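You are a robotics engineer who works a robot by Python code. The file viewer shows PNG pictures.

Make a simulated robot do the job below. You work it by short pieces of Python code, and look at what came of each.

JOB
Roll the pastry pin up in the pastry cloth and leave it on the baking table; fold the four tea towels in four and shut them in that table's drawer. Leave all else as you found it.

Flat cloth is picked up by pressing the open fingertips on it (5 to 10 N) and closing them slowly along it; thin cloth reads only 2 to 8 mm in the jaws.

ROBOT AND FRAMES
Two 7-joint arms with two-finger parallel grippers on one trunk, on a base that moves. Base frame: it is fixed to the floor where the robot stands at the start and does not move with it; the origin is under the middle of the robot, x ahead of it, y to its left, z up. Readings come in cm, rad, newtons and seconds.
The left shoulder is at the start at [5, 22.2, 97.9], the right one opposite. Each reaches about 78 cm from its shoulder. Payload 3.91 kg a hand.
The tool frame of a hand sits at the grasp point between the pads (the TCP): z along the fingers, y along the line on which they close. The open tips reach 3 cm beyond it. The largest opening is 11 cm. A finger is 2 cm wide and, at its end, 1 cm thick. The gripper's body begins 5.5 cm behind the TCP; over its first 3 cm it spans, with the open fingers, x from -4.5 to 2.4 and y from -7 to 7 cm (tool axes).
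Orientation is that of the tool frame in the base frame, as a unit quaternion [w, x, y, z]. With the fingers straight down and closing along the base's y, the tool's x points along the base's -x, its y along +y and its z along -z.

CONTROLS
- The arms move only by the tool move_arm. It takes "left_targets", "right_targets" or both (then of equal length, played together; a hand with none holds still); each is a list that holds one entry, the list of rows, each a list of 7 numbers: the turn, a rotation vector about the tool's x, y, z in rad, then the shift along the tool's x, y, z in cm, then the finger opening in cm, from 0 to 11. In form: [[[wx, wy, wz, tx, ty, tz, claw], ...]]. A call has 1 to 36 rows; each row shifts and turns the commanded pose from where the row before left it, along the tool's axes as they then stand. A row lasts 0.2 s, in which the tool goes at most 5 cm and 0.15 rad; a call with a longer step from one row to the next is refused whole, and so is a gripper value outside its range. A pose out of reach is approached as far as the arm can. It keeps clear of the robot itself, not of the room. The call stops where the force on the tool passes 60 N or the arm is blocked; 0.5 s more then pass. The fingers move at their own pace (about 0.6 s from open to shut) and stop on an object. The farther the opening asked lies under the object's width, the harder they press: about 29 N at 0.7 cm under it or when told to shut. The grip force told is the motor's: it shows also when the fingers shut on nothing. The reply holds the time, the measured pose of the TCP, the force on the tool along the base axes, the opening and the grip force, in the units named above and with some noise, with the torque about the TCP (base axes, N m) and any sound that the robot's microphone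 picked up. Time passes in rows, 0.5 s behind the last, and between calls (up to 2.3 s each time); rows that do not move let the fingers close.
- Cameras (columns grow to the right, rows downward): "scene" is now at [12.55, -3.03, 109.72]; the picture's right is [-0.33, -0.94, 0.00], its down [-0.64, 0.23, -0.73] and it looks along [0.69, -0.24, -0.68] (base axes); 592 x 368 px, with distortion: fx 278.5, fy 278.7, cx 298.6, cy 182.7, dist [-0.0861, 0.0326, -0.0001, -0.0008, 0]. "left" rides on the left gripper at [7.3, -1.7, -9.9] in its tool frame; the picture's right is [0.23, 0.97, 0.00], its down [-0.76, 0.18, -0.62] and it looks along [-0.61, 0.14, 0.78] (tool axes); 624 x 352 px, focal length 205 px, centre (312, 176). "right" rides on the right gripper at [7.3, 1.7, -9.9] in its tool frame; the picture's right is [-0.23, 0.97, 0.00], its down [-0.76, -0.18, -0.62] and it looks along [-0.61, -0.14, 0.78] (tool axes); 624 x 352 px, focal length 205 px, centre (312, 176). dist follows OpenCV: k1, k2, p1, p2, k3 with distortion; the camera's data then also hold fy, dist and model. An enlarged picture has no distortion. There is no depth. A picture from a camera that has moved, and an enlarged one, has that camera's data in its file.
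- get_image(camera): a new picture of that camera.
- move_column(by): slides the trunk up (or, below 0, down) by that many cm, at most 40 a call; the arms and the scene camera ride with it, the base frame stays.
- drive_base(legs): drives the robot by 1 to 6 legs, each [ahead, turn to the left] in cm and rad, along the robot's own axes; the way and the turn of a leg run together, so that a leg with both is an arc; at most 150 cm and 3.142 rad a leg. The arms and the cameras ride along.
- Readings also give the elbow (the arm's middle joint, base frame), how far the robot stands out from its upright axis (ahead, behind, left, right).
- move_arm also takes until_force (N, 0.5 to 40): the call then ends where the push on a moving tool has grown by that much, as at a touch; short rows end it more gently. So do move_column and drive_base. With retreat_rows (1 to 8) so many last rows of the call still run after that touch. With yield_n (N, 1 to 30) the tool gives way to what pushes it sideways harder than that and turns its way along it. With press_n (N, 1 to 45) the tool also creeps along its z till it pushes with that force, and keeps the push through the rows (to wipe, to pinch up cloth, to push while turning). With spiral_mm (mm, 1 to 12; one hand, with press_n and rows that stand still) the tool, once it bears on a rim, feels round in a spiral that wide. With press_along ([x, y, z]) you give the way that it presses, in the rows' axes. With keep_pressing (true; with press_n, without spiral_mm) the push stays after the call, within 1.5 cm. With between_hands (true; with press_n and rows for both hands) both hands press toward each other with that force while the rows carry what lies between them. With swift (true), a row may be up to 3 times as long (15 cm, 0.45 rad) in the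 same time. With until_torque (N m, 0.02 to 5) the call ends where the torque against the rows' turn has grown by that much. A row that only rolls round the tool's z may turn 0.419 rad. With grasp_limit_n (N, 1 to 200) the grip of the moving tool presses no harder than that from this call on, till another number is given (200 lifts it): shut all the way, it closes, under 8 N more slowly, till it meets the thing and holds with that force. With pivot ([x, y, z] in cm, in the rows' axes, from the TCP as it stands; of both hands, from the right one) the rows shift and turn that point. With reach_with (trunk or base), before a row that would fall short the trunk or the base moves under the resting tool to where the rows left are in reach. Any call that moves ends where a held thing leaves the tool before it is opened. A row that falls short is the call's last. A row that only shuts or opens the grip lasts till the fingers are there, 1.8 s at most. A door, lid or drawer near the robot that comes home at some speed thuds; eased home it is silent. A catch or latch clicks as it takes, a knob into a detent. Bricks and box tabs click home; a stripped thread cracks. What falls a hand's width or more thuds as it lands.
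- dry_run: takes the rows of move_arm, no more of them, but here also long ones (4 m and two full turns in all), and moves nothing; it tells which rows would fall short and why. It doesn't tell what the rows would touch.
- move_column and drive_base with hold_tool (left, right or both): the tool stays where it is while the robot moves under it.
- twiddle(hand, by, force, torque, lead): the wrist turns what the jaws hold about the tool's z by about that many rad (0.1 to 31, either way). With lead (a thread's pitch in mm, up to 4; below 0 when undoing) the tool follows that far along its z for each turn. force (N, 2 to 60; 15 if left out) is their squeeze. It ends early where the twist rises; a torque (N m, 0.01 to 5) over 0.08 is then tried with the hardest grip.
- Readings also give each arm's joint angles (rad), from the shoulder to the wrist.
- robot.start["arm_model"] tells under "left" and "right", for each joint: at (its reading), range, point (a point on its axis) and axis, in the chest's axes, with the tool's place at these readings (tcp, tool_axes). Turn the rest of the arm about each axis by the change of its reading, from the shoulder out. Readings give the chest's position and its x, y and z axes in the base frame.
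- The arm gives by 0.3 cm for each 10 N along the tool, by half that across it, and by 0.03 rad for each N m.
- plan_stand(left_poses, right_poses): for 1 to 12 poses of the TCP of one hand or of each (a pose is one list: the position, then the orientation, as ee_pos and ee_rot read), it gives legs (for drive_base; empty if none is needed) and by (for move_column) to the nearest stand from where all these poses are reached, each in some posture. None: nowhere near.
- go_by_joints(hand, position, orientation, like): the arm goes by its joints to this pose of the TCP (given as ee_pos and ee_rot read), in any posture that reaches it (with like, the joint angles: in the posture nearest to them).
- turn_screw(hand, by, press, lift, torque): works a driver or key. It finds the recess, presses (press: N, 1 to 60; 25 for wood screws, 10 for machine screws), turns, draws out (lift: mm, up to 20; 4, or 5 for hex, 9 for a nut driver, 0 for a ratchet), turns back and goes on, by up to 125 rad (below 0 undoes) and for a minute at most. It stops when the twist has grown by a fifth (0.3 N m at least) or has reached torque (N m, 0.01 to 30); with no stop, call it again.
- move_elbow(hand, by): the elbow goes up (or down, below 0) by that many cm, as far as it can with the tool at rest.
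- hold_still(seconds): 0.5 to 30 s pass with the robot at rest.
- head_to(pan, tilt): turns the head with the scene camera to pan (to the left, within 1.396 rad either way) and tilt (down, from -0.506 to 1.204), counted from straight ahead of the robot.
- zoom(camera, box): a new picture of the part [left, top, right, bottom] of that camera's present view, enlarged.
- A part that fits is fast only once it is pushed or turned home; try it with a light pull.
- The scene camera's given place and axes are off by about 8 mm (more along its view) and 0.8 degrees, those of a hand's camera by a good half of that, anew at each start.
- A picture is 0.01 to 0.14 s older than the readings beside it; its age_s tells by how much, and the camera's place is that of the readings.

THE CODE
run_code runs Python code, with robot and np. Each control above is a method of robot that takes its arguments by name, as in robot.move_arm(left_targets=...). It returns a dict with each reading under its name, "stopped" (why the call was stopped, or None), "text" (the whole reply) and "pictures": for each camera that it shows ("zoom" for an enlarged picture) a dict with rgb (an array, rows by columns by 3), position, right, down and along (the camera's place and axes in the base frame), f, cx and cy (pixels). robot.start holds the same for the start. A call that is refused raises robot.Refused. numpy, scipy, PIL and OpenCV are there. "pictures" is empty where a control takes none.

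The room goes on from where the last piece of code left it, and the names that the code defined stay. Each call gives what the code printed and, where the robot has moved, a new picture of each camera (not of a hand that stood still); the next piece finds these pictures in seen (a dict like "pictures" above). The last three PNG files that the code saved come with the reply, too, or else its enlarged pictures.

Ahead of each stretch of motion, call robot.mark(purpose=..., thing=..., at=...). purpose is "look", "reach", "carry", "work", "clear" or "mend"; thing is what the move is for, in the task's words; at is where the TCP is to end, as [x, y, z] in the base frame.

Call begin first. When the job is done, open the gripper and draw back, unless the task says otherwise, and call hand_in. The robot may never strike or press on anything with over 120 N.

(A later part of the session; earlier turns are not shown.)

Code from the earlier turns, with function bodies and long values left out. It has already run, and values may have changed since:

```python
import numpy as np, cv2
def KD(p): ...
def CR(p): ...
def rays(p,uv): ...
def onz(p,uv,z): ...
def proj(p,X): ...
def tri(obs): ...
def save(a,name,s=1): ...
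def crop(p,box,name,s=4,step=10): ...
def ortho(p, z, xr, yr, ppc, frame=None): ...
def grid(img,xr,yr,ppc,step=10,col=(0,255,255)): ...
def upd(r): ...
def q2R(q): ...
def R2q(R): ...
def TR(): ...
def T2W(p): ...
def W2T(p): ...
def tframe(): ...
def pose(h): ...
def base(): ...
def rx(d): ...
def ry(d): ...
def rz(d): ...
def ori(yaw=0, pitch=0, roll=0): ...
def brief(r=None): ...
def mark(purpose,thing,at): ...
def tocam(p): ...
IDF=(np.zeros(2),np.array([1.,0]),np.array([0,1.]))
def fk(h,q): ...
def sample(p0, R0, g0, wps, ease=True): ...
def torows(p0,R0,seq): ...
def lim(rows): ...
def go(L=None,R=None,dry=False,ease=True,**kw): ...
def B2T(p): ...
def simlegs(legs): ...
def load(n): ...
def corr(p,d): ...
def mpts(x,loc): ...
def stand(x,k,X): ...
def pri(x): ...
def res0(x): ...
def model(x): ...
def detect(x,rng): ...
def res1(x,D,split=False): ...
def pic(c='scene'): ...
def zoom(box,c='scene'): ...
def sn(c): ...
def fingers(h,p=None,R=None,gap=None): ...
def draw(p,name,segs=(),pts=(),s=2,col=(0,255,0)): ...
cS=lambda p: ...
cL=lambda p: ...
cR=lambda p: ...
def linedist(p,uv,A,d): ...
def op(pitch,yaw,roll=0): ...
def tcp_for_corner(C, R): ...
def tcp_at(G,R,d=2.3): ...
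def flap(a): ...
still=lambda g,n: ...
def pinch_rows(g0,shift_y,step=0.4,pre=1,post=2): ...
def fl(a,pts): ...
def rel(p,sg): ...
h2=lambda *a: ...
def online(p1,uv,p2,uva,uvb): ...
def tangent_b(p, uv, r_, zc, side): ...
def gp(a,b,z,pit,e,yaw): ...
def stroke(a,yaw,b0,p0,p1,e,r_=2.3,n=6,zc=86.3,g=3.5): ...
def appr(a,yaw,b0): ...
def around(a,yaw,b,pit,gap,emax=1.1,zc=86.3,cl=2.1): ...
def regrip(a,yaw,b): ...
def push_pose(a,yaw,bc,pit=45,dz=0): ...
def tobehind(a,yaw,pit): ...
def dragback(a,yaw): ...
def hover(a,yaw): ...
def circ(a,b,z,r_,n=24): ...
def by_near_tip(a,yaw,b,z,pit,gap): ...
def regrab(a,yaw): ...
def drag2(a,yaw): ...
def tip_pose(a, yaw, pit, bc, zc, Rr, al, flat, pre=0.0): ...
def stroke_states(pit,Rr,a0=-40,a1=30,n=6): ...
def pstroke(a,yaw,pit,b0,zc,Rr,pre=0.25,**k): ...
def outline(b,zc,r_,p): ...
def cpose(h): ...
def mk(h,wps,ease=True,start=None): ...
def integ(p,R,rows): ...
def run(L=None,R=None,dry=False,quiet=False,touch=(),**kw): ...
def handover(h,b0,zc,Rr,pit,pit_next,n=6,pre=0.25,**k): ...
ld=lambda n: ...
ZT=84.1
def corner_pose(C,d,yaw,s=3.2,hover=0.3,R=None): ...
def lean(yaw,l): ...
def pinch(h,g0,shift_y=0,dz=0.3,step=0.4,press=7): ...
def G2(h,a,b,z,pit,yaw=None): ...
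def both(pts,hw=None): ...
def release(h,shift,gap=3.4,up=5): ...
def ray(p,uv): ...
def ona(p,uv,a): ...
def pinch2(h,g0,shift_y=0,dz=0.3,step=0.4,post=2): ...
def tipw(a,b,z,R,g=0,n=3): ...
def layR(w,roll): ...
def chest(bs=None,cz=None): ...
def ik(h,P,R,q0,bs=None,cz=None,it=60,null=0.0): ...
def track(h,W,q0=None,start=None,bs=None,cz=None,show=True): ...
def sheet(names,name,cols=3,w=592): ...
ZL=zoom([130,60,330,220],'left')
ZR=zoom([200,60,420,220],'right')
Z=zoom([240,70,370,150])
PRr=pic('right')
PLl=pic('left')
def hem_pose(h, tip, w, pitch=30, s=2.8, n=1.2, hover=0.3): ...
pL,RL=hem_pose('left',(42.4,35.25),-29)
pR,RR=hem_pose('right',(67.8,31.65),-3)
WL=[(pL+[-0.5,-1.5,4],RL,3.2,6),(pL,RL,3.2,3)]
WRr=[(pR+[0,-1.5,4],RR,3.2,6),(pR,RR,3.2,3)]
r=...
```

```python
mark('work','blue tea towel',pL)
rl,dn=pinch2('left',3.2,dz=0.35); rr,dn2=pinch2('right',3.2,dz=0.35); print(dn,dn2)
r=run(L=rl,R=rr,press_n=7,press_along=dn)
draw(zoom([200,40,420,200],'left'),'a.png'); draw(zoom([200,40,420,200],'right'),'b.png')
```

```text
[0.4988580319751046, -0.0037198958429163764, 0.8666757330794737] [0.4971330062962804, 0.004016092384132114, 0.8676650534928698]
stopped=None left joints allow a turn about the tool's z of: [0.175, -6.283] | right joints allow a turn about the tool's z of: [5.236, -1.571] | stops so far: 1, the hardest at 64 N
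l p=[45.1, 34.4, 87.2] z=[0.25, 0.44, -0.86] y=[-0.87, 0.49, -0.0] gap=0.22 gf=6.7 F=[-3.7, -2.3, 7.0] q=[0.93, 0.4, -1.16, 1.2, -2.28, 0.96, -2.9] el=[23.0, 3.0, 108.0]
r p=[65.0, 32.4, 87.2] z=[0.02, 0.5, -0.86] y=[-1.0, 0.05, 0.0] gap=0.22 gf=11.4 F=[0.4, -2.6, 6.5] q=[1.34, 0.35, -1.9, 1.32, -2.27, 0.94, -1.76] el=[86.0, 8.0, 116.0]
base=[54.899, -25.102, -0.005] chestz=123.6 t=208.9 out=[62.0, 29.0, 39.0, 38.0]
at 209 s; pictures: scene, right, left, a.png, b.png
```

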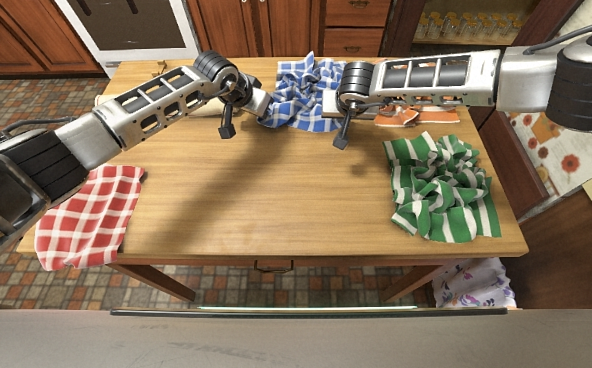

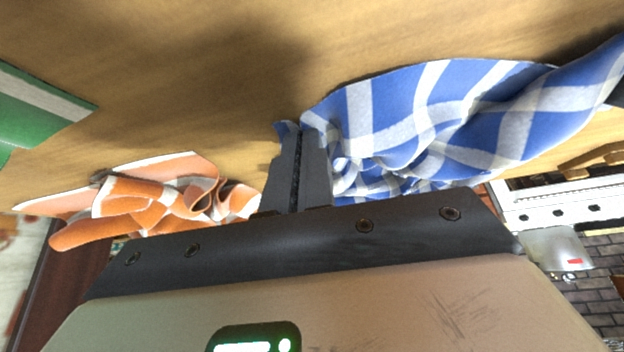

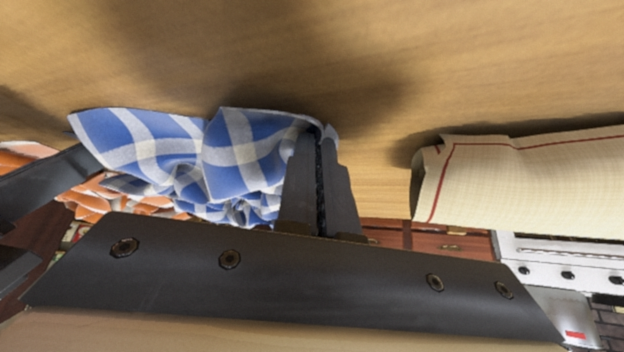

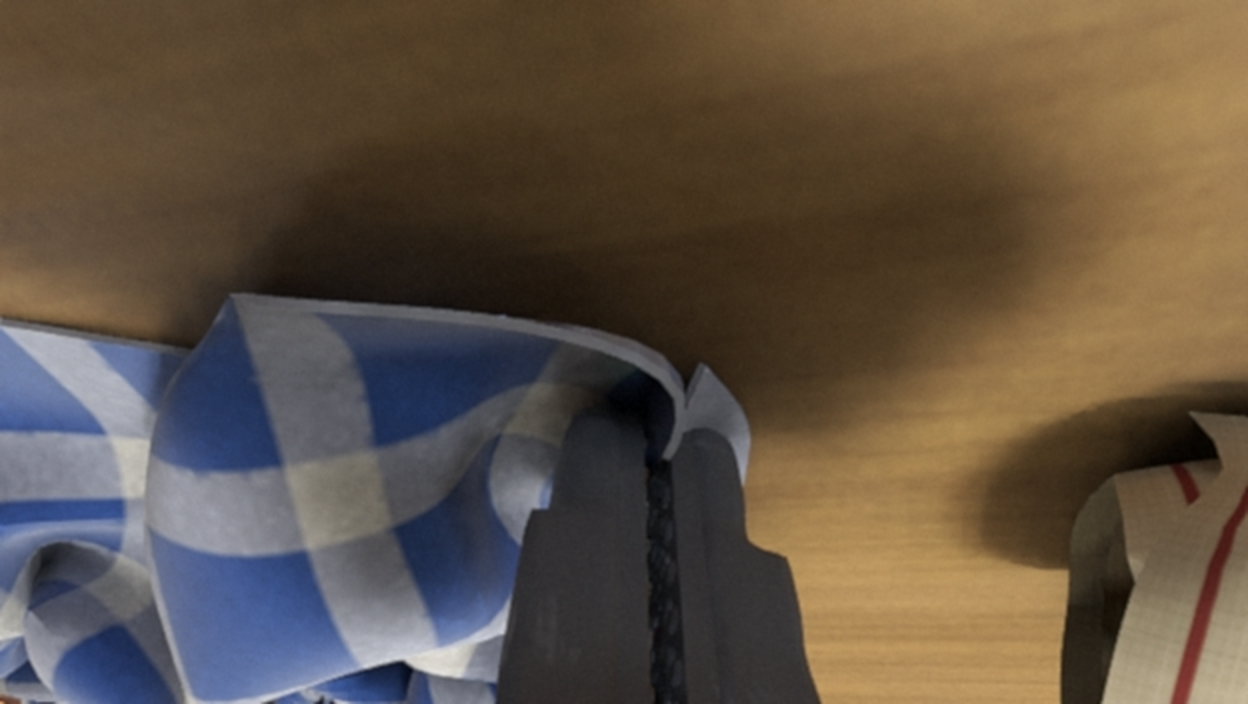

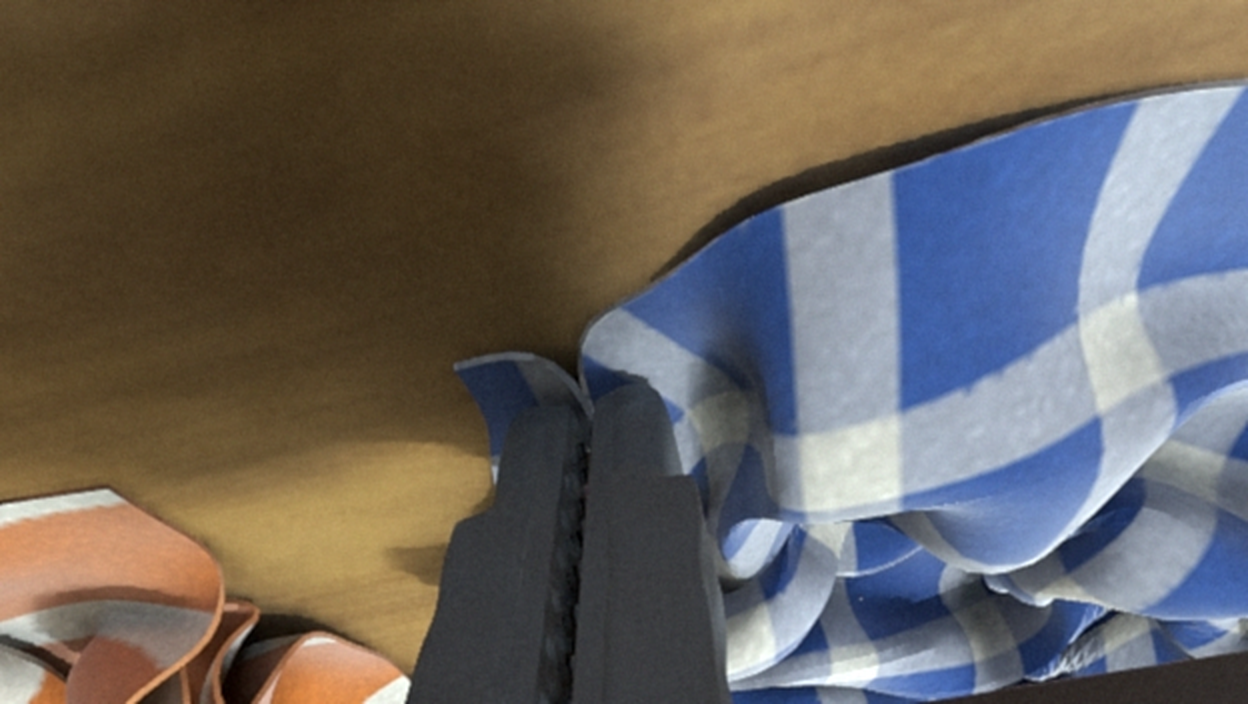

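```python
r=run(L=still(0,1),R=still(0,1),grasp_limit_n=25)
def pair(pts,AC,HW,yw=0,w=0,BC=0):
    # pts: (b of the held hem, z of the fingertips, pitch, rows)
    L=[];Rr=[]
    for pt in pts:
        b,z,p,n=pt[:4]; hw=pt[4] if len(pt)>4 else HW; ac=pt[5] if len(pt)>5 else AC
        for s,W in((-1,L),(1,Rr)):
            R=rz(w)@op(p,-s*yw)
            G=np.array([ac,BC,0])+rz(w)@np.array([s*hw,b,z])
            W.append((G-R[:,2]*2.7,R,0,n))
    return L,Rr
UP=[(31,88.5,30,3,10.5),(22,100,30,5,12),(14,116,38,6),(10,132,48,7)]
WL,WRr=pair(UP,54,12.3)
print(track('left',WL)[1],track('right',WRr)[1])
go(L=WL,R=WRr,dry=True)
```

```text
stopped=None left joints allow a turn about the tool's z of: [0.175, -6.283] | right joints allow a turn about the tool's z of: [5.236, -1.571] | stops so far: 1, the hardest at 64 N
l p=[45.1, 34.4, 87.2] z=[0.25, 0.44, -0.86] y=[-0.87, 0.49, -0.0] gap=0.18 gf=28.4 F=[-3.0, -0.5, 6.9] q=[0.93, 0.4, -1.16, 1.21, -2.28, 0.96, -2.89] el=[23.0, 3.0, 107.0]
r p=[65.0, 32.4, 87.2] z=[0.02, 0.5, -0.86] y=[-1.0, 0.05, 0.0] gap=0.20 gf=28.9 F=[0.3, -2.4, 6.7] q=[1.34, 0.35, -1.9, 1.32, -2.28, 0.94, -1.75] el=[86.0, 8.0, 116.0]
base=[54.899, -25.102, -0.005] chestz=123.6 t=209.5 out=[62.0, 29.0, 40.0, 38.0]
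3 [ 0.87  0.46 -1.13  1.56 -2.62  1.33 -2.16] 0.0 0.0 [ 21.   2. 107.]
8 [ 0.93  0.63 -1.02  2.1  -2.46  1.73 -2.02] 0.0 0.0 [ 17.   1. 109.]
14 [ 1.48  0.69 -1.04  2.43 -1.96  1.98 -1.64] 0.0 0.0 [ 15.   4. 122.]
21 [ 2.11  0.68 -1.04  2.28 -1.54  1.98 -1.6 ] 0.0 0.0 [ 15.   1. 137.]
3 [ 1.41  0.43 -1.89  1.52 -2.27  1.02 -1.74] 0.0 0.0 [ 88.   7. 119.]
8 [ 1.64  0.64 -1.82  2.07 -2.16  1.32 -1.6 ] 0.0 0.0 [ 94.   5. 125.]
14 [ 1.98  0.71 -1.55  2.39 -1.81  1.61 -1.47] 0.0 0.0 [ 95.   2. 133.]
21 [ 2.32  0.67 -1.27  2.25 -1.48  1.8  -1.57] 0.0 0.0 [ 94.  -3. 141.]
5.734439923970959e-07 2.2427108621609704e-07
[(21, 3.15, 0.226), (21, 3.26, 0.031)]
every row is in reach
at 210 s; pictures: scene
```

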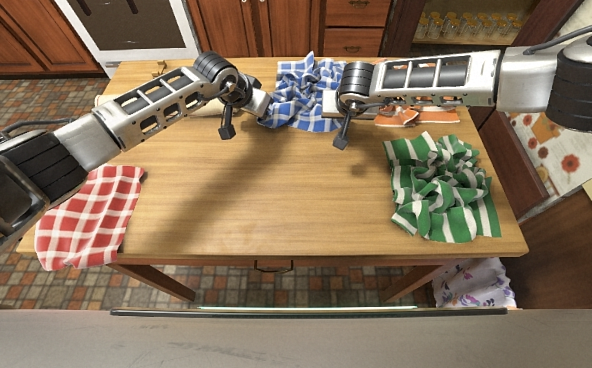

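```python
UP=[(33,89,30,3,10.2,55.6),(29,101,30,5,10.6,56.3),(22,116,38,6,11.2,56.3),(13,130,46,6,12.2,54.5),(8,132.5,48,4,12.3,54)]
WL,WRr=pair(UP,54,12.3)
WL[0]=(WL[0][0]+[-0.7,1,0],rz(-19)@op(30,0),0,3)
r=go(L=WL,R=WRr,dry=True)
if 'every row is in reach' in r['text']:
    mark('work','blue tea towel',WL[-1][0])
    r=go(L=WL,R=WRr)
    draw(pic('scene'),'s.png')
```

```text
[(24, 3.2, 0.076), (24, 3.15, 0.03)]
every row is in reach
stopped=None left joints allow a turn about the tool's z of: [1.396, -0.698] | right joints allow a turn about the tool's z of: [0.349, -1.396] | stops so far: 1, the hardest at 64 N
l p=[42.1, 6.3, 134.2] z=[-0.0, 0.74, -0.68] y=[-1.0, -0.0, 0.0] gap=0.18 gf=29.3 F=[-0.6, -0.7, 2.0] q=[2.4, 0.74, -1.28, 2.29, -1.38, 1.79, -1.58] el=[14.0, -4.0, 141.0]
r p=[66.3, 6.2, 134.0] z=[0.0, 0.74, -0.67] y=[-1.0, 0.0, 0.0] gap=0.20 gf=28.9 F=[0.5, 0.8, -0.3] q=[2.42, 0.68, -1.32, 2.27, -1.39, 1.76, -1.53] el=[95.0, -4.0, 142.0]
base=[54.899, -25.102, -0.005] chestz=123.5 t=214.8 out=[34.0, 29.0, 48.0, 46.0]
at 215 s; pictures: scene, right, left, s.png
```

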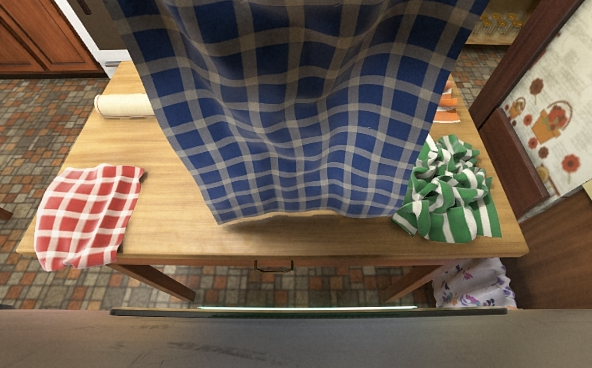

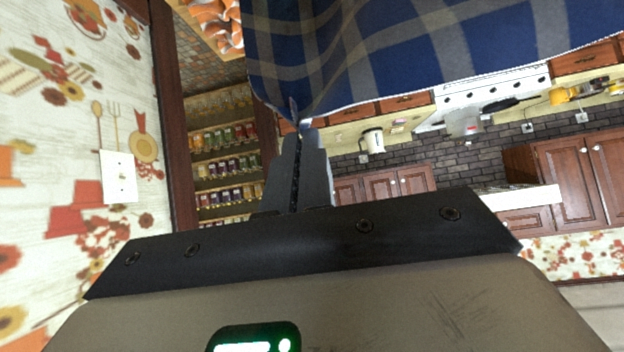

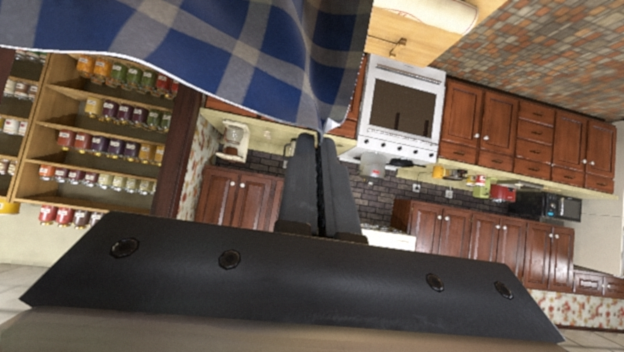

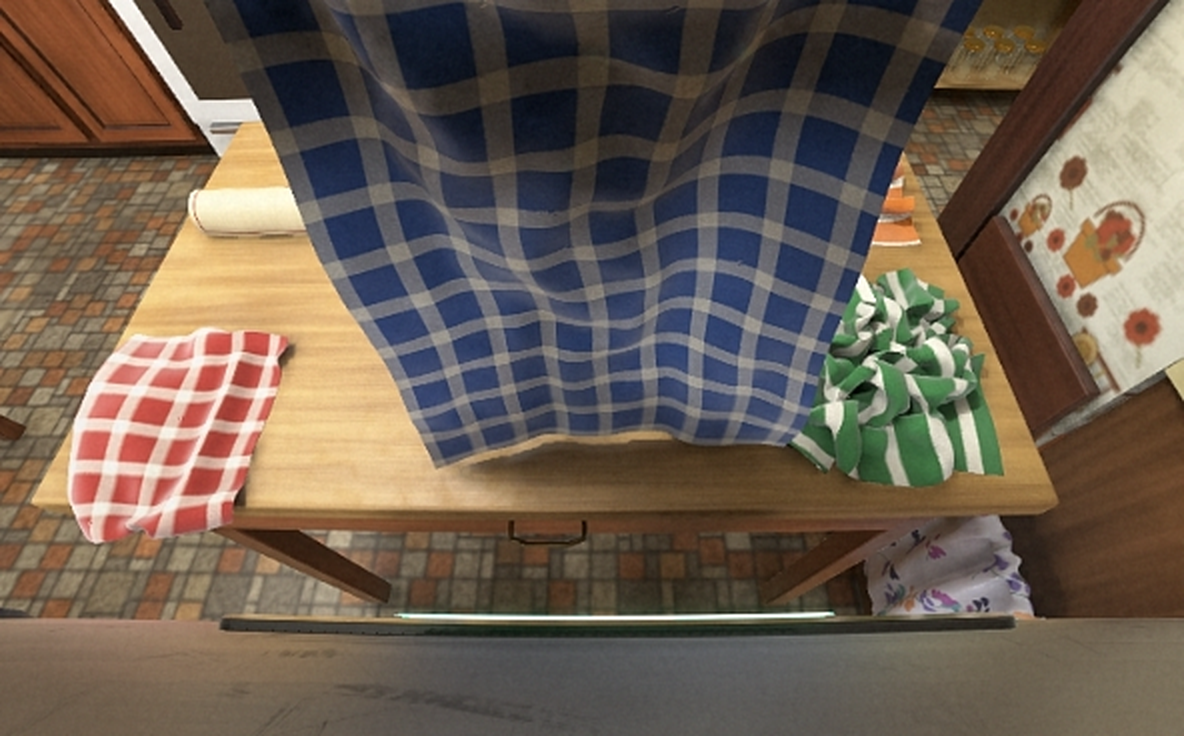

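```python
S=pic('scene'); print([np.round(onz(S,h2(*u),86.5),1) for u in((437,467),(600,432),(790,443))])
DN=[(8,130.3,47,2,12.3,52.8),(12.5,126,44,3,12.3,52.3),(21,118,38,4),(28,111.5,32,3),(32,107.8,30,3)]
WL,WRr=pair(DN,52.3,12.3)
r=go(L=WL,R=WRr,dry=True)
if 'every row is in reach' in r['text']:
    mark('work','blue tea towel',WL[-1][0])
    r=go(L=WL,R=WRr)
    S=pic('scene'); draw(S,'s.png')
    save(grid(ortho(S,84.1,(25,85),(-2,40),18,IDF),(25,85),(-2,40),18,5),'o.png')
```

```text
[array([39.9,  3.9, 86.5]), array([54.6,  7.4, 86.5]), array([72.2,  6.1, 86.5])]
[(15, 3.43, 0.04), (15, 3.43, 0.04)]
right hand would fall short: row 4, 5 (row 4: the arm would meet the robot's body; short by 2.3 cm and 0.017 rad; another posture of the arm reaches the last pose; with reach_with the robot looks for a place from which the rows are in reach)
at 218 s; pictures: scene
```

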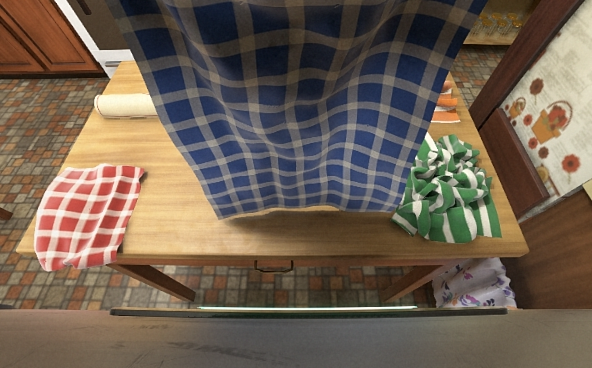

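```python
DN=[(10,130.3,46,2,12.3,53.6),(14.5,126,42,3,12.3,53),(22,118,37,4),(29,111.5,32,3),(33,107.8,30,3)]
WL,WRr=pair(DN,52.5,12.3)
r=go(L=WL,R=WRr,dry=True)
if 'every row is in reach' in r['text']:
    mark('work','blue tea towel',WL[-1][0])
    r=go(L=WL,R=WRr)
    S=pic('scene'); draw(S,'s.png')
    save(grid(ortho(S,84.1,(25,85),(-2,40),18,IDF),(25,85),(-2,40),18,5),'o.png')
```

```text
[(15, 3.45, 0.033), (15, 3.45, 0.033)]
every row is in reach
stopped=None left joints allow a turn about the tool's z of: [0.873, -5.585] | right joints allow a turn about the tool's z of: [5.585, -1.047] | stops so far: 1, the hardest at 64 N
l p=[40.1, 31.6, 110.1] z=[-0.0, 0.5, -0.87] y=[-1.0, -0.0, 0.0] gap=0.18 gf=29.0 F=[-1.5, -1.4, 0.7] q=[1.73, 0.64, -1.69, 1.66, -1.91, 1.28, -2.05] el=[17.0, 5.0, 127.0]
r p=[64.8, 31.5, 110.0] z=[0.0, 0.5, -0.86] y=[-1.0, -0.0, -0.0] gap=0.20 gf=29.4 F=[0.4, -2.0, 1.5] q=[1.77, 0.48, -1.75, 1.6, -1.88, 1.26, -1.96] el=[89.0, 7.0, 129.0]
base=[54.899, -25.102, -0.005] chestz=123.5 t=222.0 out=[59.0, 29.0, 45.0, 41.0]
at 222 s; pictures: scene, right, left, s.png, o.png
```

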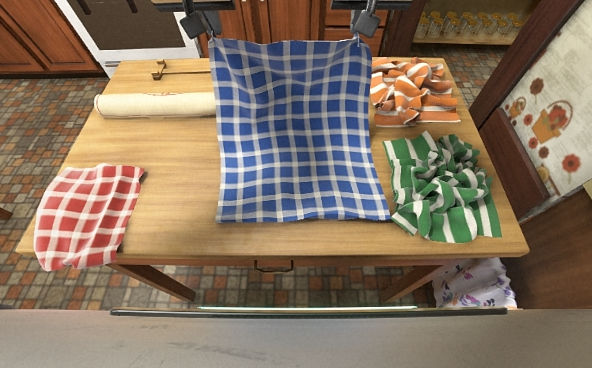

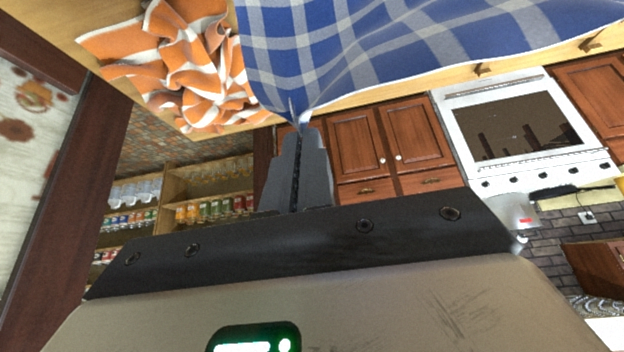

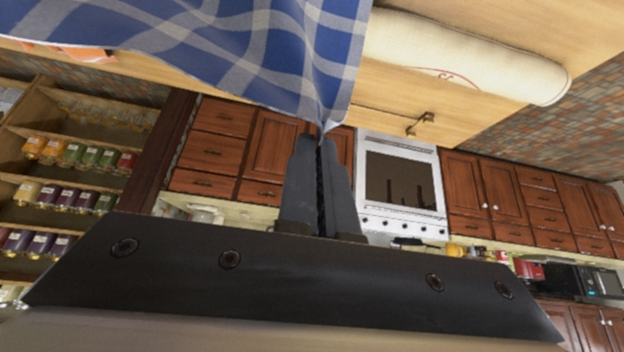

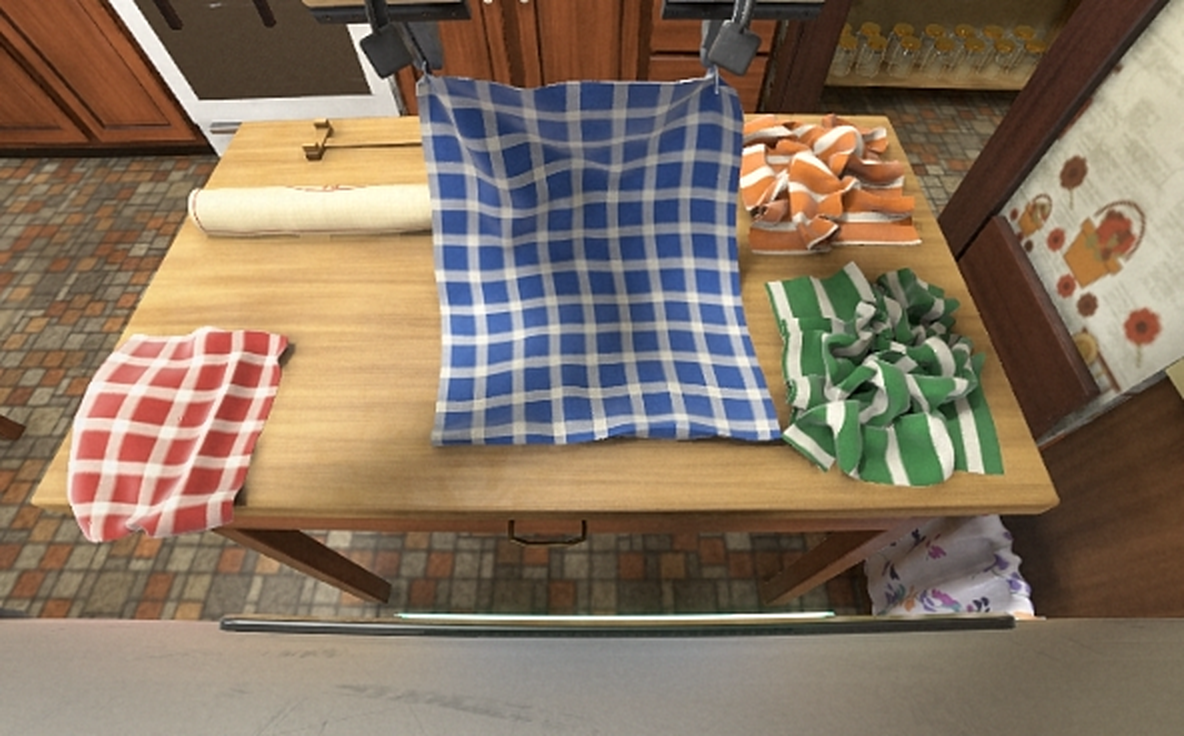

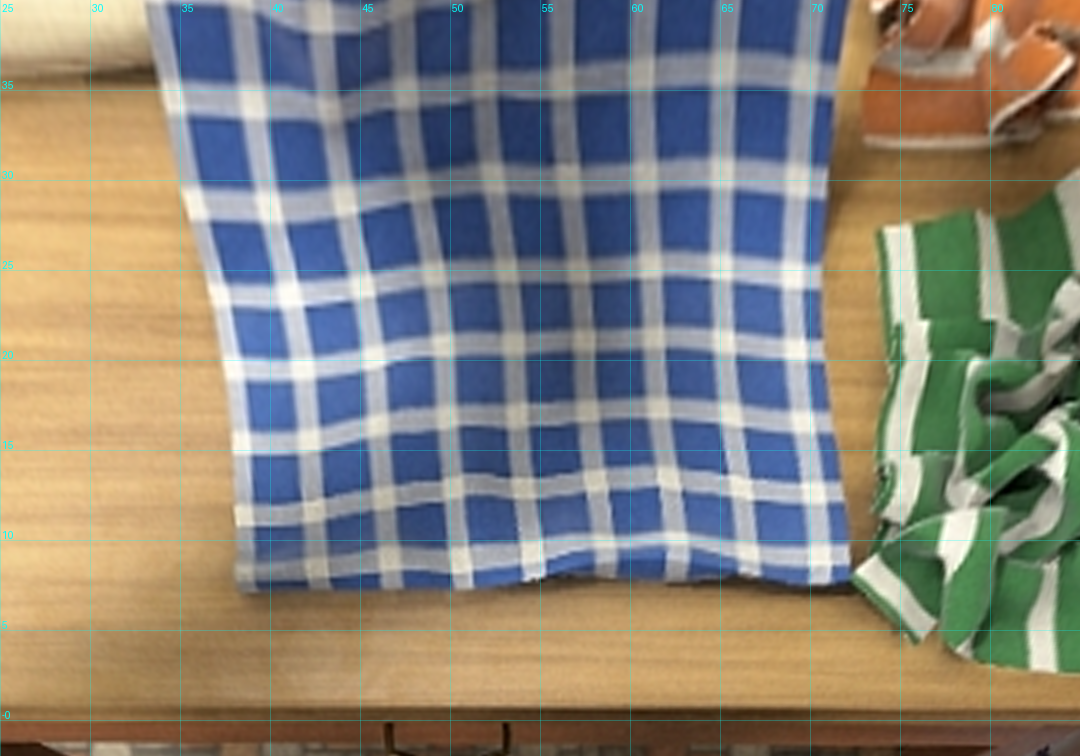

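```python
E=6.6
FB=[(E+20,104,30,3,12.3,53.3),(E+12,96.5,28,3,12.3,54.4),(E+5,89.5,26,3,12.4,55.1),(E+2.0,86.2,28,2,12.5,55.2),(E+1.5,85.15,30,2,12.5,55.2)]
WL,WRr=pair(FB,55.2,12.5,w=1)
r=go(L=WL,R=WRr,dry=True)
if 'every row is in reach' in r['text']:
    mark('work','blue tea towel',WL[-1][0])
    r=go(L=WL,R=WRr)
    S=pic('scene'); draw(S,'s.png')
    draw(pic('left'),'a.png'); draw(pic('right'),'b.png')
```

```text
[(13, 3.86, 0.02), (13, 3.88, 0.02)]
every row is in reach
stopped=None left joints allow a turn about the tool's z of: [2.269, -4.363] | right joints allow a turn about the tool's z of: [4.363, -2.269] | stops so far: 1, the hardest at 64 N
l p=[42.5, 6.5, 87.6] z=[-0.01, 0.5, -0.87] y=[-1.0, -0.01, 0.0] gap=0.18 gf=28.9 F=[-1.3, -0.8, 2.3] q=[1.22, 0.65, -2.1, 2.31, -2.81, 1.44, -1.16] el=[16.0, 3.0, 114.0]
r p=[67.6, 6.9, 87.7] z=[-0.01, 0.5, -0.87] y=[-1.0, -0.02, 0.0] gap=0.20 gf=29.3 F=[-0.1, 0.3, 1.9] q=[1.28, 0.64, -2.15, 2.3, -2.79, 1.4, -1.16] el=[94.0, 4.0, 115.0]
base=[54.899, -25.102, -0.005] chestz=123.5 t=225.6 out=[36.0, 29.0, 46.0, 46.0]
at 226 s; pictures: scene, right, left, s.png, a.png, b.png
```

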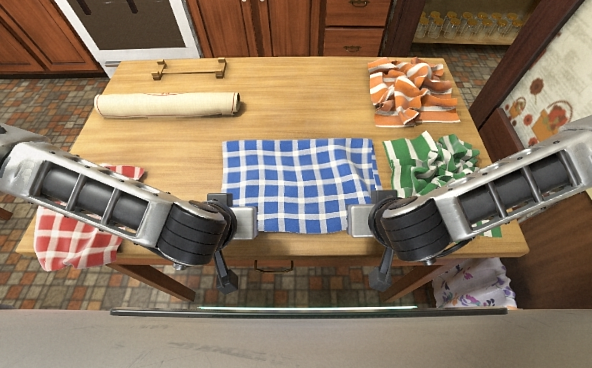

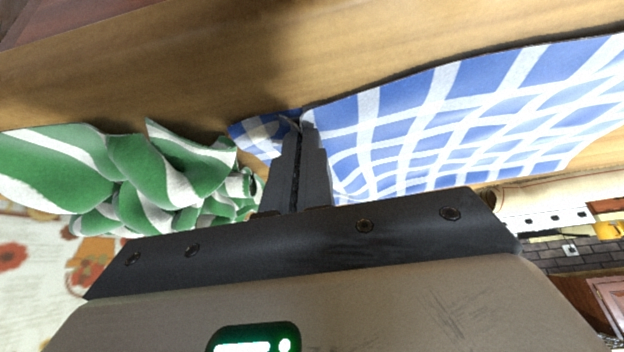

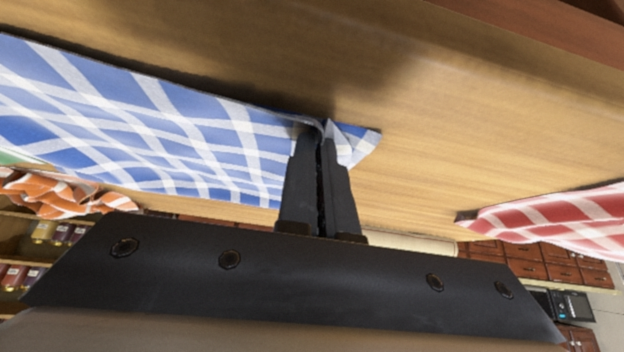

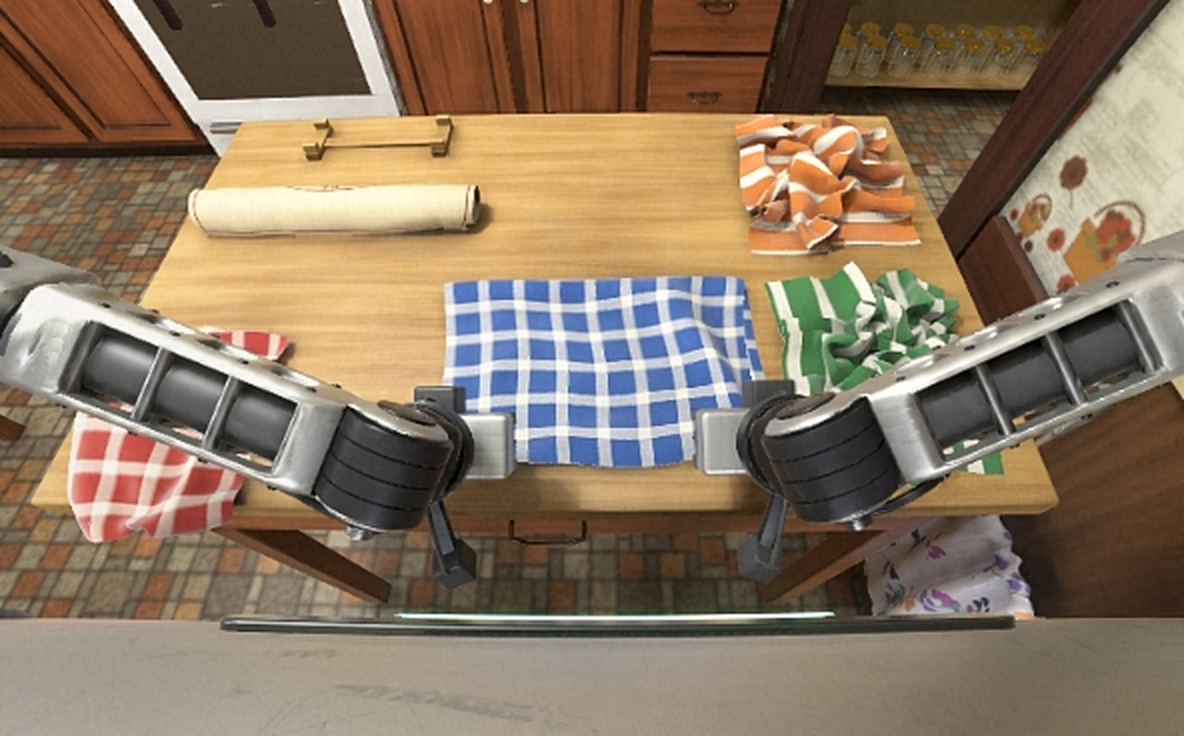

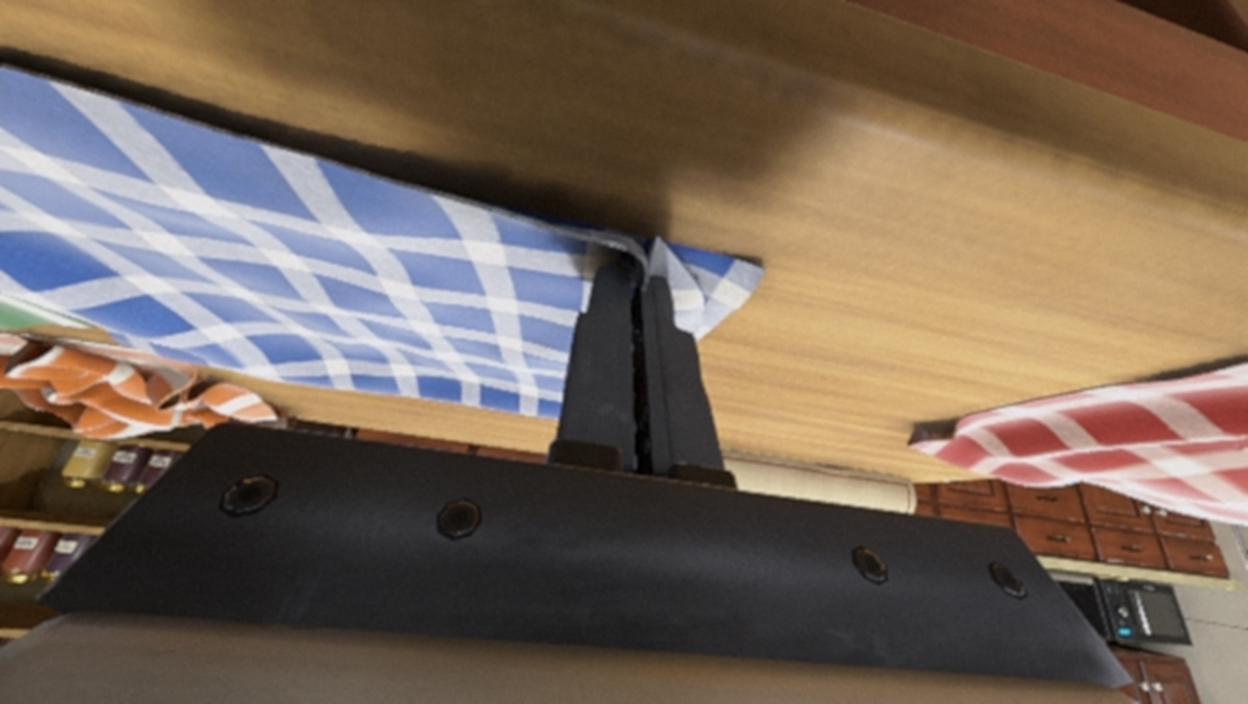

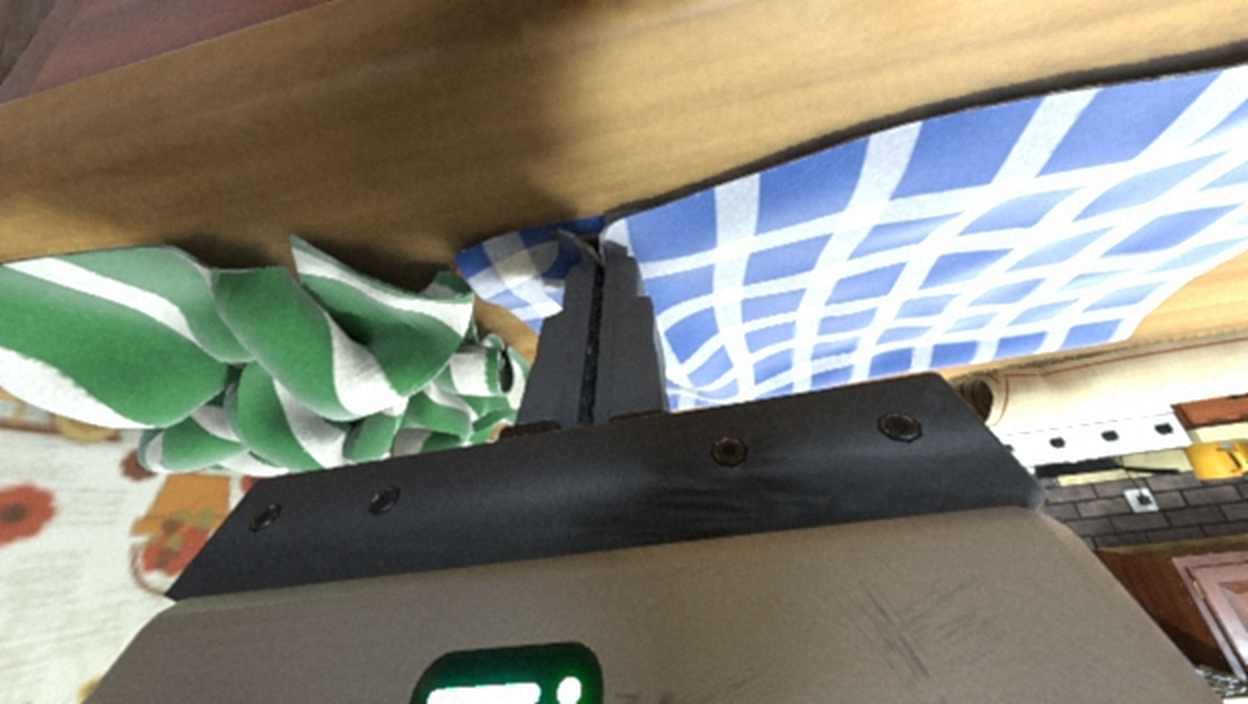

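```python
PLl,PRr=pic('left'),pic('right')
print(onz(PLl,h2(763,263),84.3),onz(PRr,h2(455,254),84.3))
print([np.round(onz(S,h2(*u),84.8),1) for u in((445,283),(600,280),(745,279),(443,390),(762,385),(600,464))])
def rel2(h,dz=0.3,gap=3.6,db=0.3):
    p,R=pose(h); out=R[:,1]*(1 if h=='left' else -1); out[2]=0
    p1=p+[0,db,-dz]
    return [(p1,R,0,1),(p1+out*(gap/2-0.1),R,gap,4),(p1+out*(gap/2-0.1)+[0,-0.3,3],R,gap,2)]
WL=rel2('left')+[(np.array([47,20,94]),op(12,0),5,5),(np.array([55,26,91]),op(0,0),5,4)]
WRr=rel2('right')+[(np.array([65,7,93]),op(20,0),5,5),(np.array([55,8.3,91]),op(10,0),5,4)]
go(L=WL,R=WRr,dry=True)
# try the later path with the model
def pairb(pts,pn=10,pf=0,sp=17.7):
    N=[];F=[]
    for a,b,z,roll,n in pts:
        for W,bb,pp in((N,b,pn),(F,b+sp,pf)):
            R=ry(roll)@op(pp,0); W.append((np.array([a,bb,z])-R[:,2]*3,R,0,n))
    return F,N
LAY=[(53,7,93,3,4),(42,3,101,12,5),(22,0.8,101,22,6),(25,0.8,97,28,2),(31,0.8,91,36,3),(37,0.8,85.8,45,3)]
F,N=pairb(LAY)
qL,w=track('left',WL,show=False); qR,w2=track('right',WRr,show=False)
print(track('left',F,q0=qL,start=WL[-1][:2])[1],track('right',N,q0=qR,start=WRr[-1][:2])[1])
```

```text
[38.87487329  5.63345236 84.3       ] [71.83774692  5.85133867 84.3       ]
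[array([36.9, 26.9, 84.8]), array([54.7, 27.1, 84.8]), array([71.3, 27.2, 84.8]), array([38.8, 12.8, 84.8]), array([71. , 13.2, 84.8]), array([54.6,  4.9, 84.8])]
[(16, 3.93, 0.081), (16, 3.13, 0.052)]
every row is in reach
4 [ 1.5   0.16 -1.76  1.23 -1.6   1.41 -2.05] 0.0 0.0 [ 30.  10. 121.]
9 [ 1.7   0.47 -1.77  1.64 -1.55  1.62 -1.97] 0.0 0.0 [ 21.   8. 127.]
15 [ 1.78  0.95 -1.91  1.85 -1.74  1.68 -2.25] 0.0 0.0 [ 10.  -1. 127.]
17 [ 1.69  0.79 -1.96  1.82 -1.81  1.68 -2.09] 0.0 0.0 [ 13.   3. 125.]
20 [ 1.53  0.48 -2.01  1.66 -1.87  1.71 -1.9 ] 0.0 0.0 [ 21.   7. 122.]
23 [ 1.37  0.16 -2.07  1.33 -1.88  1.77 -1.84] 0.0 0.0 [ 30.   9. 117.]
4 [ 1.43  0.23 -1.77  2.05 -1.98  1.44 -1.27] 0.0 0.0 [ 82.   9. 119.]
9 [ 1.5  -0.06 -1.57  1.95 -1.88  1.49 -1.11] 0.0 0.0 [ 73.  10. 121.]
15 [ 1.35 -0.37 -1.59  1.38 -1.96  1.5  -0.92] 12.8 0.49 [ 65.   6. 117.]
17 [ 1.46 -0.37 -1.75  1.51 -2.03  1.13 -0.95] 4.8 0.16 [ 65.   7. 120.]
20 [ 1.32 -0.2  -1.92  1.76 -2.43  0.91 -0.8 ] 0.0 0.0 [ 70.   8. 116.]
23 [ 1.02  0.13 -1.92  1.89 -2.83  0.78 -0.86] 0.0 0.0 [ 79.   5. 107.]
1.1565553581259455e-06 27.419164382966137
at 226 s; pictures: scene
```

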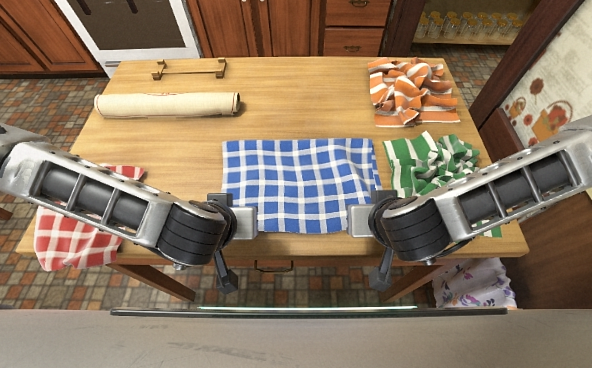

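```python
for LAY in ([(53,7,93,8,4),(42,3.5,101,25,5),(23,1,101,48,6),(26,1,97,48,2),(32,1,91,47,3),(38,1,85.8,45,3)],
            [(53,7,93,8,4),(42,3.5,101,25,5),(25,1,101,45,6),(28,1,97,45,2),(34,1,91,45,3),(40,1,85.8,45,3)]):
  for pn in (0,12):
    F,N=pairb(LAY,pn=pn)
    print(pn,track('left',F,q0=qL,start=WL[-1][:2],show=False)[1],track('right',N,q0=qR,start=WRr[-1][:2],show=(pn==12))[1])
```

```text
0 2.3006836576149894e-07 3.928141461744618e-07
4 [ 1.41  0.29 -1.77  2.12 -2.08  1.37 -1.23] 0.0 0.0 [ 84.   9. 119.]
9 [ 1.43  0.09 -1.58  2.11 -2.09  1.33 -1.04] 0.0 0.0 [ 78.  10. 119.]
15 [ 1.22 -0.31 -1.64  1.67 -2.5   1.01 -0.91] 0.0 0.0 [ 66.   6. 114.]
17 [ 1.15 -0.21 -1.72  1.75 -2.6   0.96 -0.87] 0.0 0.0 [ 69.   6. 112.]
20 [ 1.06 -0.01 -1.83  1.87 -2.76  0.9  -0.84] 0.0 0.0 [ 75.   6. 109.]
23 [ 0.55  0.23 -1.5   1.93 -2.83  0.95 -1.41] 0.0 0.0 [82. -5. 98.]
12 2.3006836576149894e-07 0.006226693025055368
0 4.063388481215537e-07 2.67665373233771e-07
4 [ 1.41  0.29 -1.77  2.12 -2.08  1.37 -1.23] 0.0 0.0 [ 84.   9. 119.]
9 [ 1.43  0.09 -1.58  2.11 -2.09  1.33 -1.04] 0.0 0.0 [ 78.  10. 119.]
15 [ 1.25 -0.28 -1.63  1.73 -2.45  1.06 -0.92] 0.0 0.0 [ 67.   7. 115.]
17 [ 1.19 -0.17 -1.71  1.81 -2.55  1.02 -0.88] 0.0 0.0 [ 70.   7. 112.]
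20 [ 1.09  0.03 -1.83  1.93 -2.74  0.93 -0.85] 0.0 0.0 [ 76.   6. 109.]
23 [ 0.61  0.3  -1.55  1.98 -2.83  0.92 -1.35] 0.0 0.0 [ 84.  -3. 100.]
12 4.063388481215537e-07 0.00010763674904336151
at 226 s; pictures: none, as the robot has not moved
```

```python
WL=rel2('left')+[(np.array([47,20,94]),op(12,0),5,5),(np.array([54.2,25.2,92]),rz(3)@op(0,0),5,4)]
WRr=rel2('right')+[(np.array([65,7,93]),op(20,0),5,5),(np.array([55.2,7.2,92]),rz(3)@op(10,0),5,4)]
mark('reach','blue tea towel',WL[-1][0])
r=go(L=WL,R=WRr,grasp_limit_n=200)
S=pic('scene'); draw(S,'s.png'); draw(pic('left'),'a.png'); draw(pic('right'),'b.png')
```

```text
stopped=None left joints allow a turn about the tool's z of: [0.873, -5.061] | right joints allow a turn about the tool's z of: [4.887, -1.745] | stops so far: 1, the hardest at 64 N
l p=[54.2, 25.2, 92.0] z=[-0.01, 0.0, -1.0] y=[-1.0, -0.05, 0.0] gap=4.97 gf=0.1 F=[-1.7, -1.9, 0.5] q=[1.4, 0.13, -1.74, 1.16, -1.66, 1.33, -2.03] el=[31.0, 10.0, 118.0]
r p=[55.2, 7.2, 92.0] z=[-0.0, 0.17, -0.99] y=[-1.0, -0.05, -0.01] gap=4.95 gf=0.1 F=[3.3, -0.4, -0.6] q=[1.39, 0.25, -1.86, 2.01, -2.05, 1.4, -1.34] el=[83.0, 9.0, 118.0]
base=[54.899, -25.102, -0.005] chestz=123.5 t=229.3 out=[54.0, 29.0, 31.0, 34.0]
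at 229 s; pictures: scene, right, left, s.png, a.png, b.png
```

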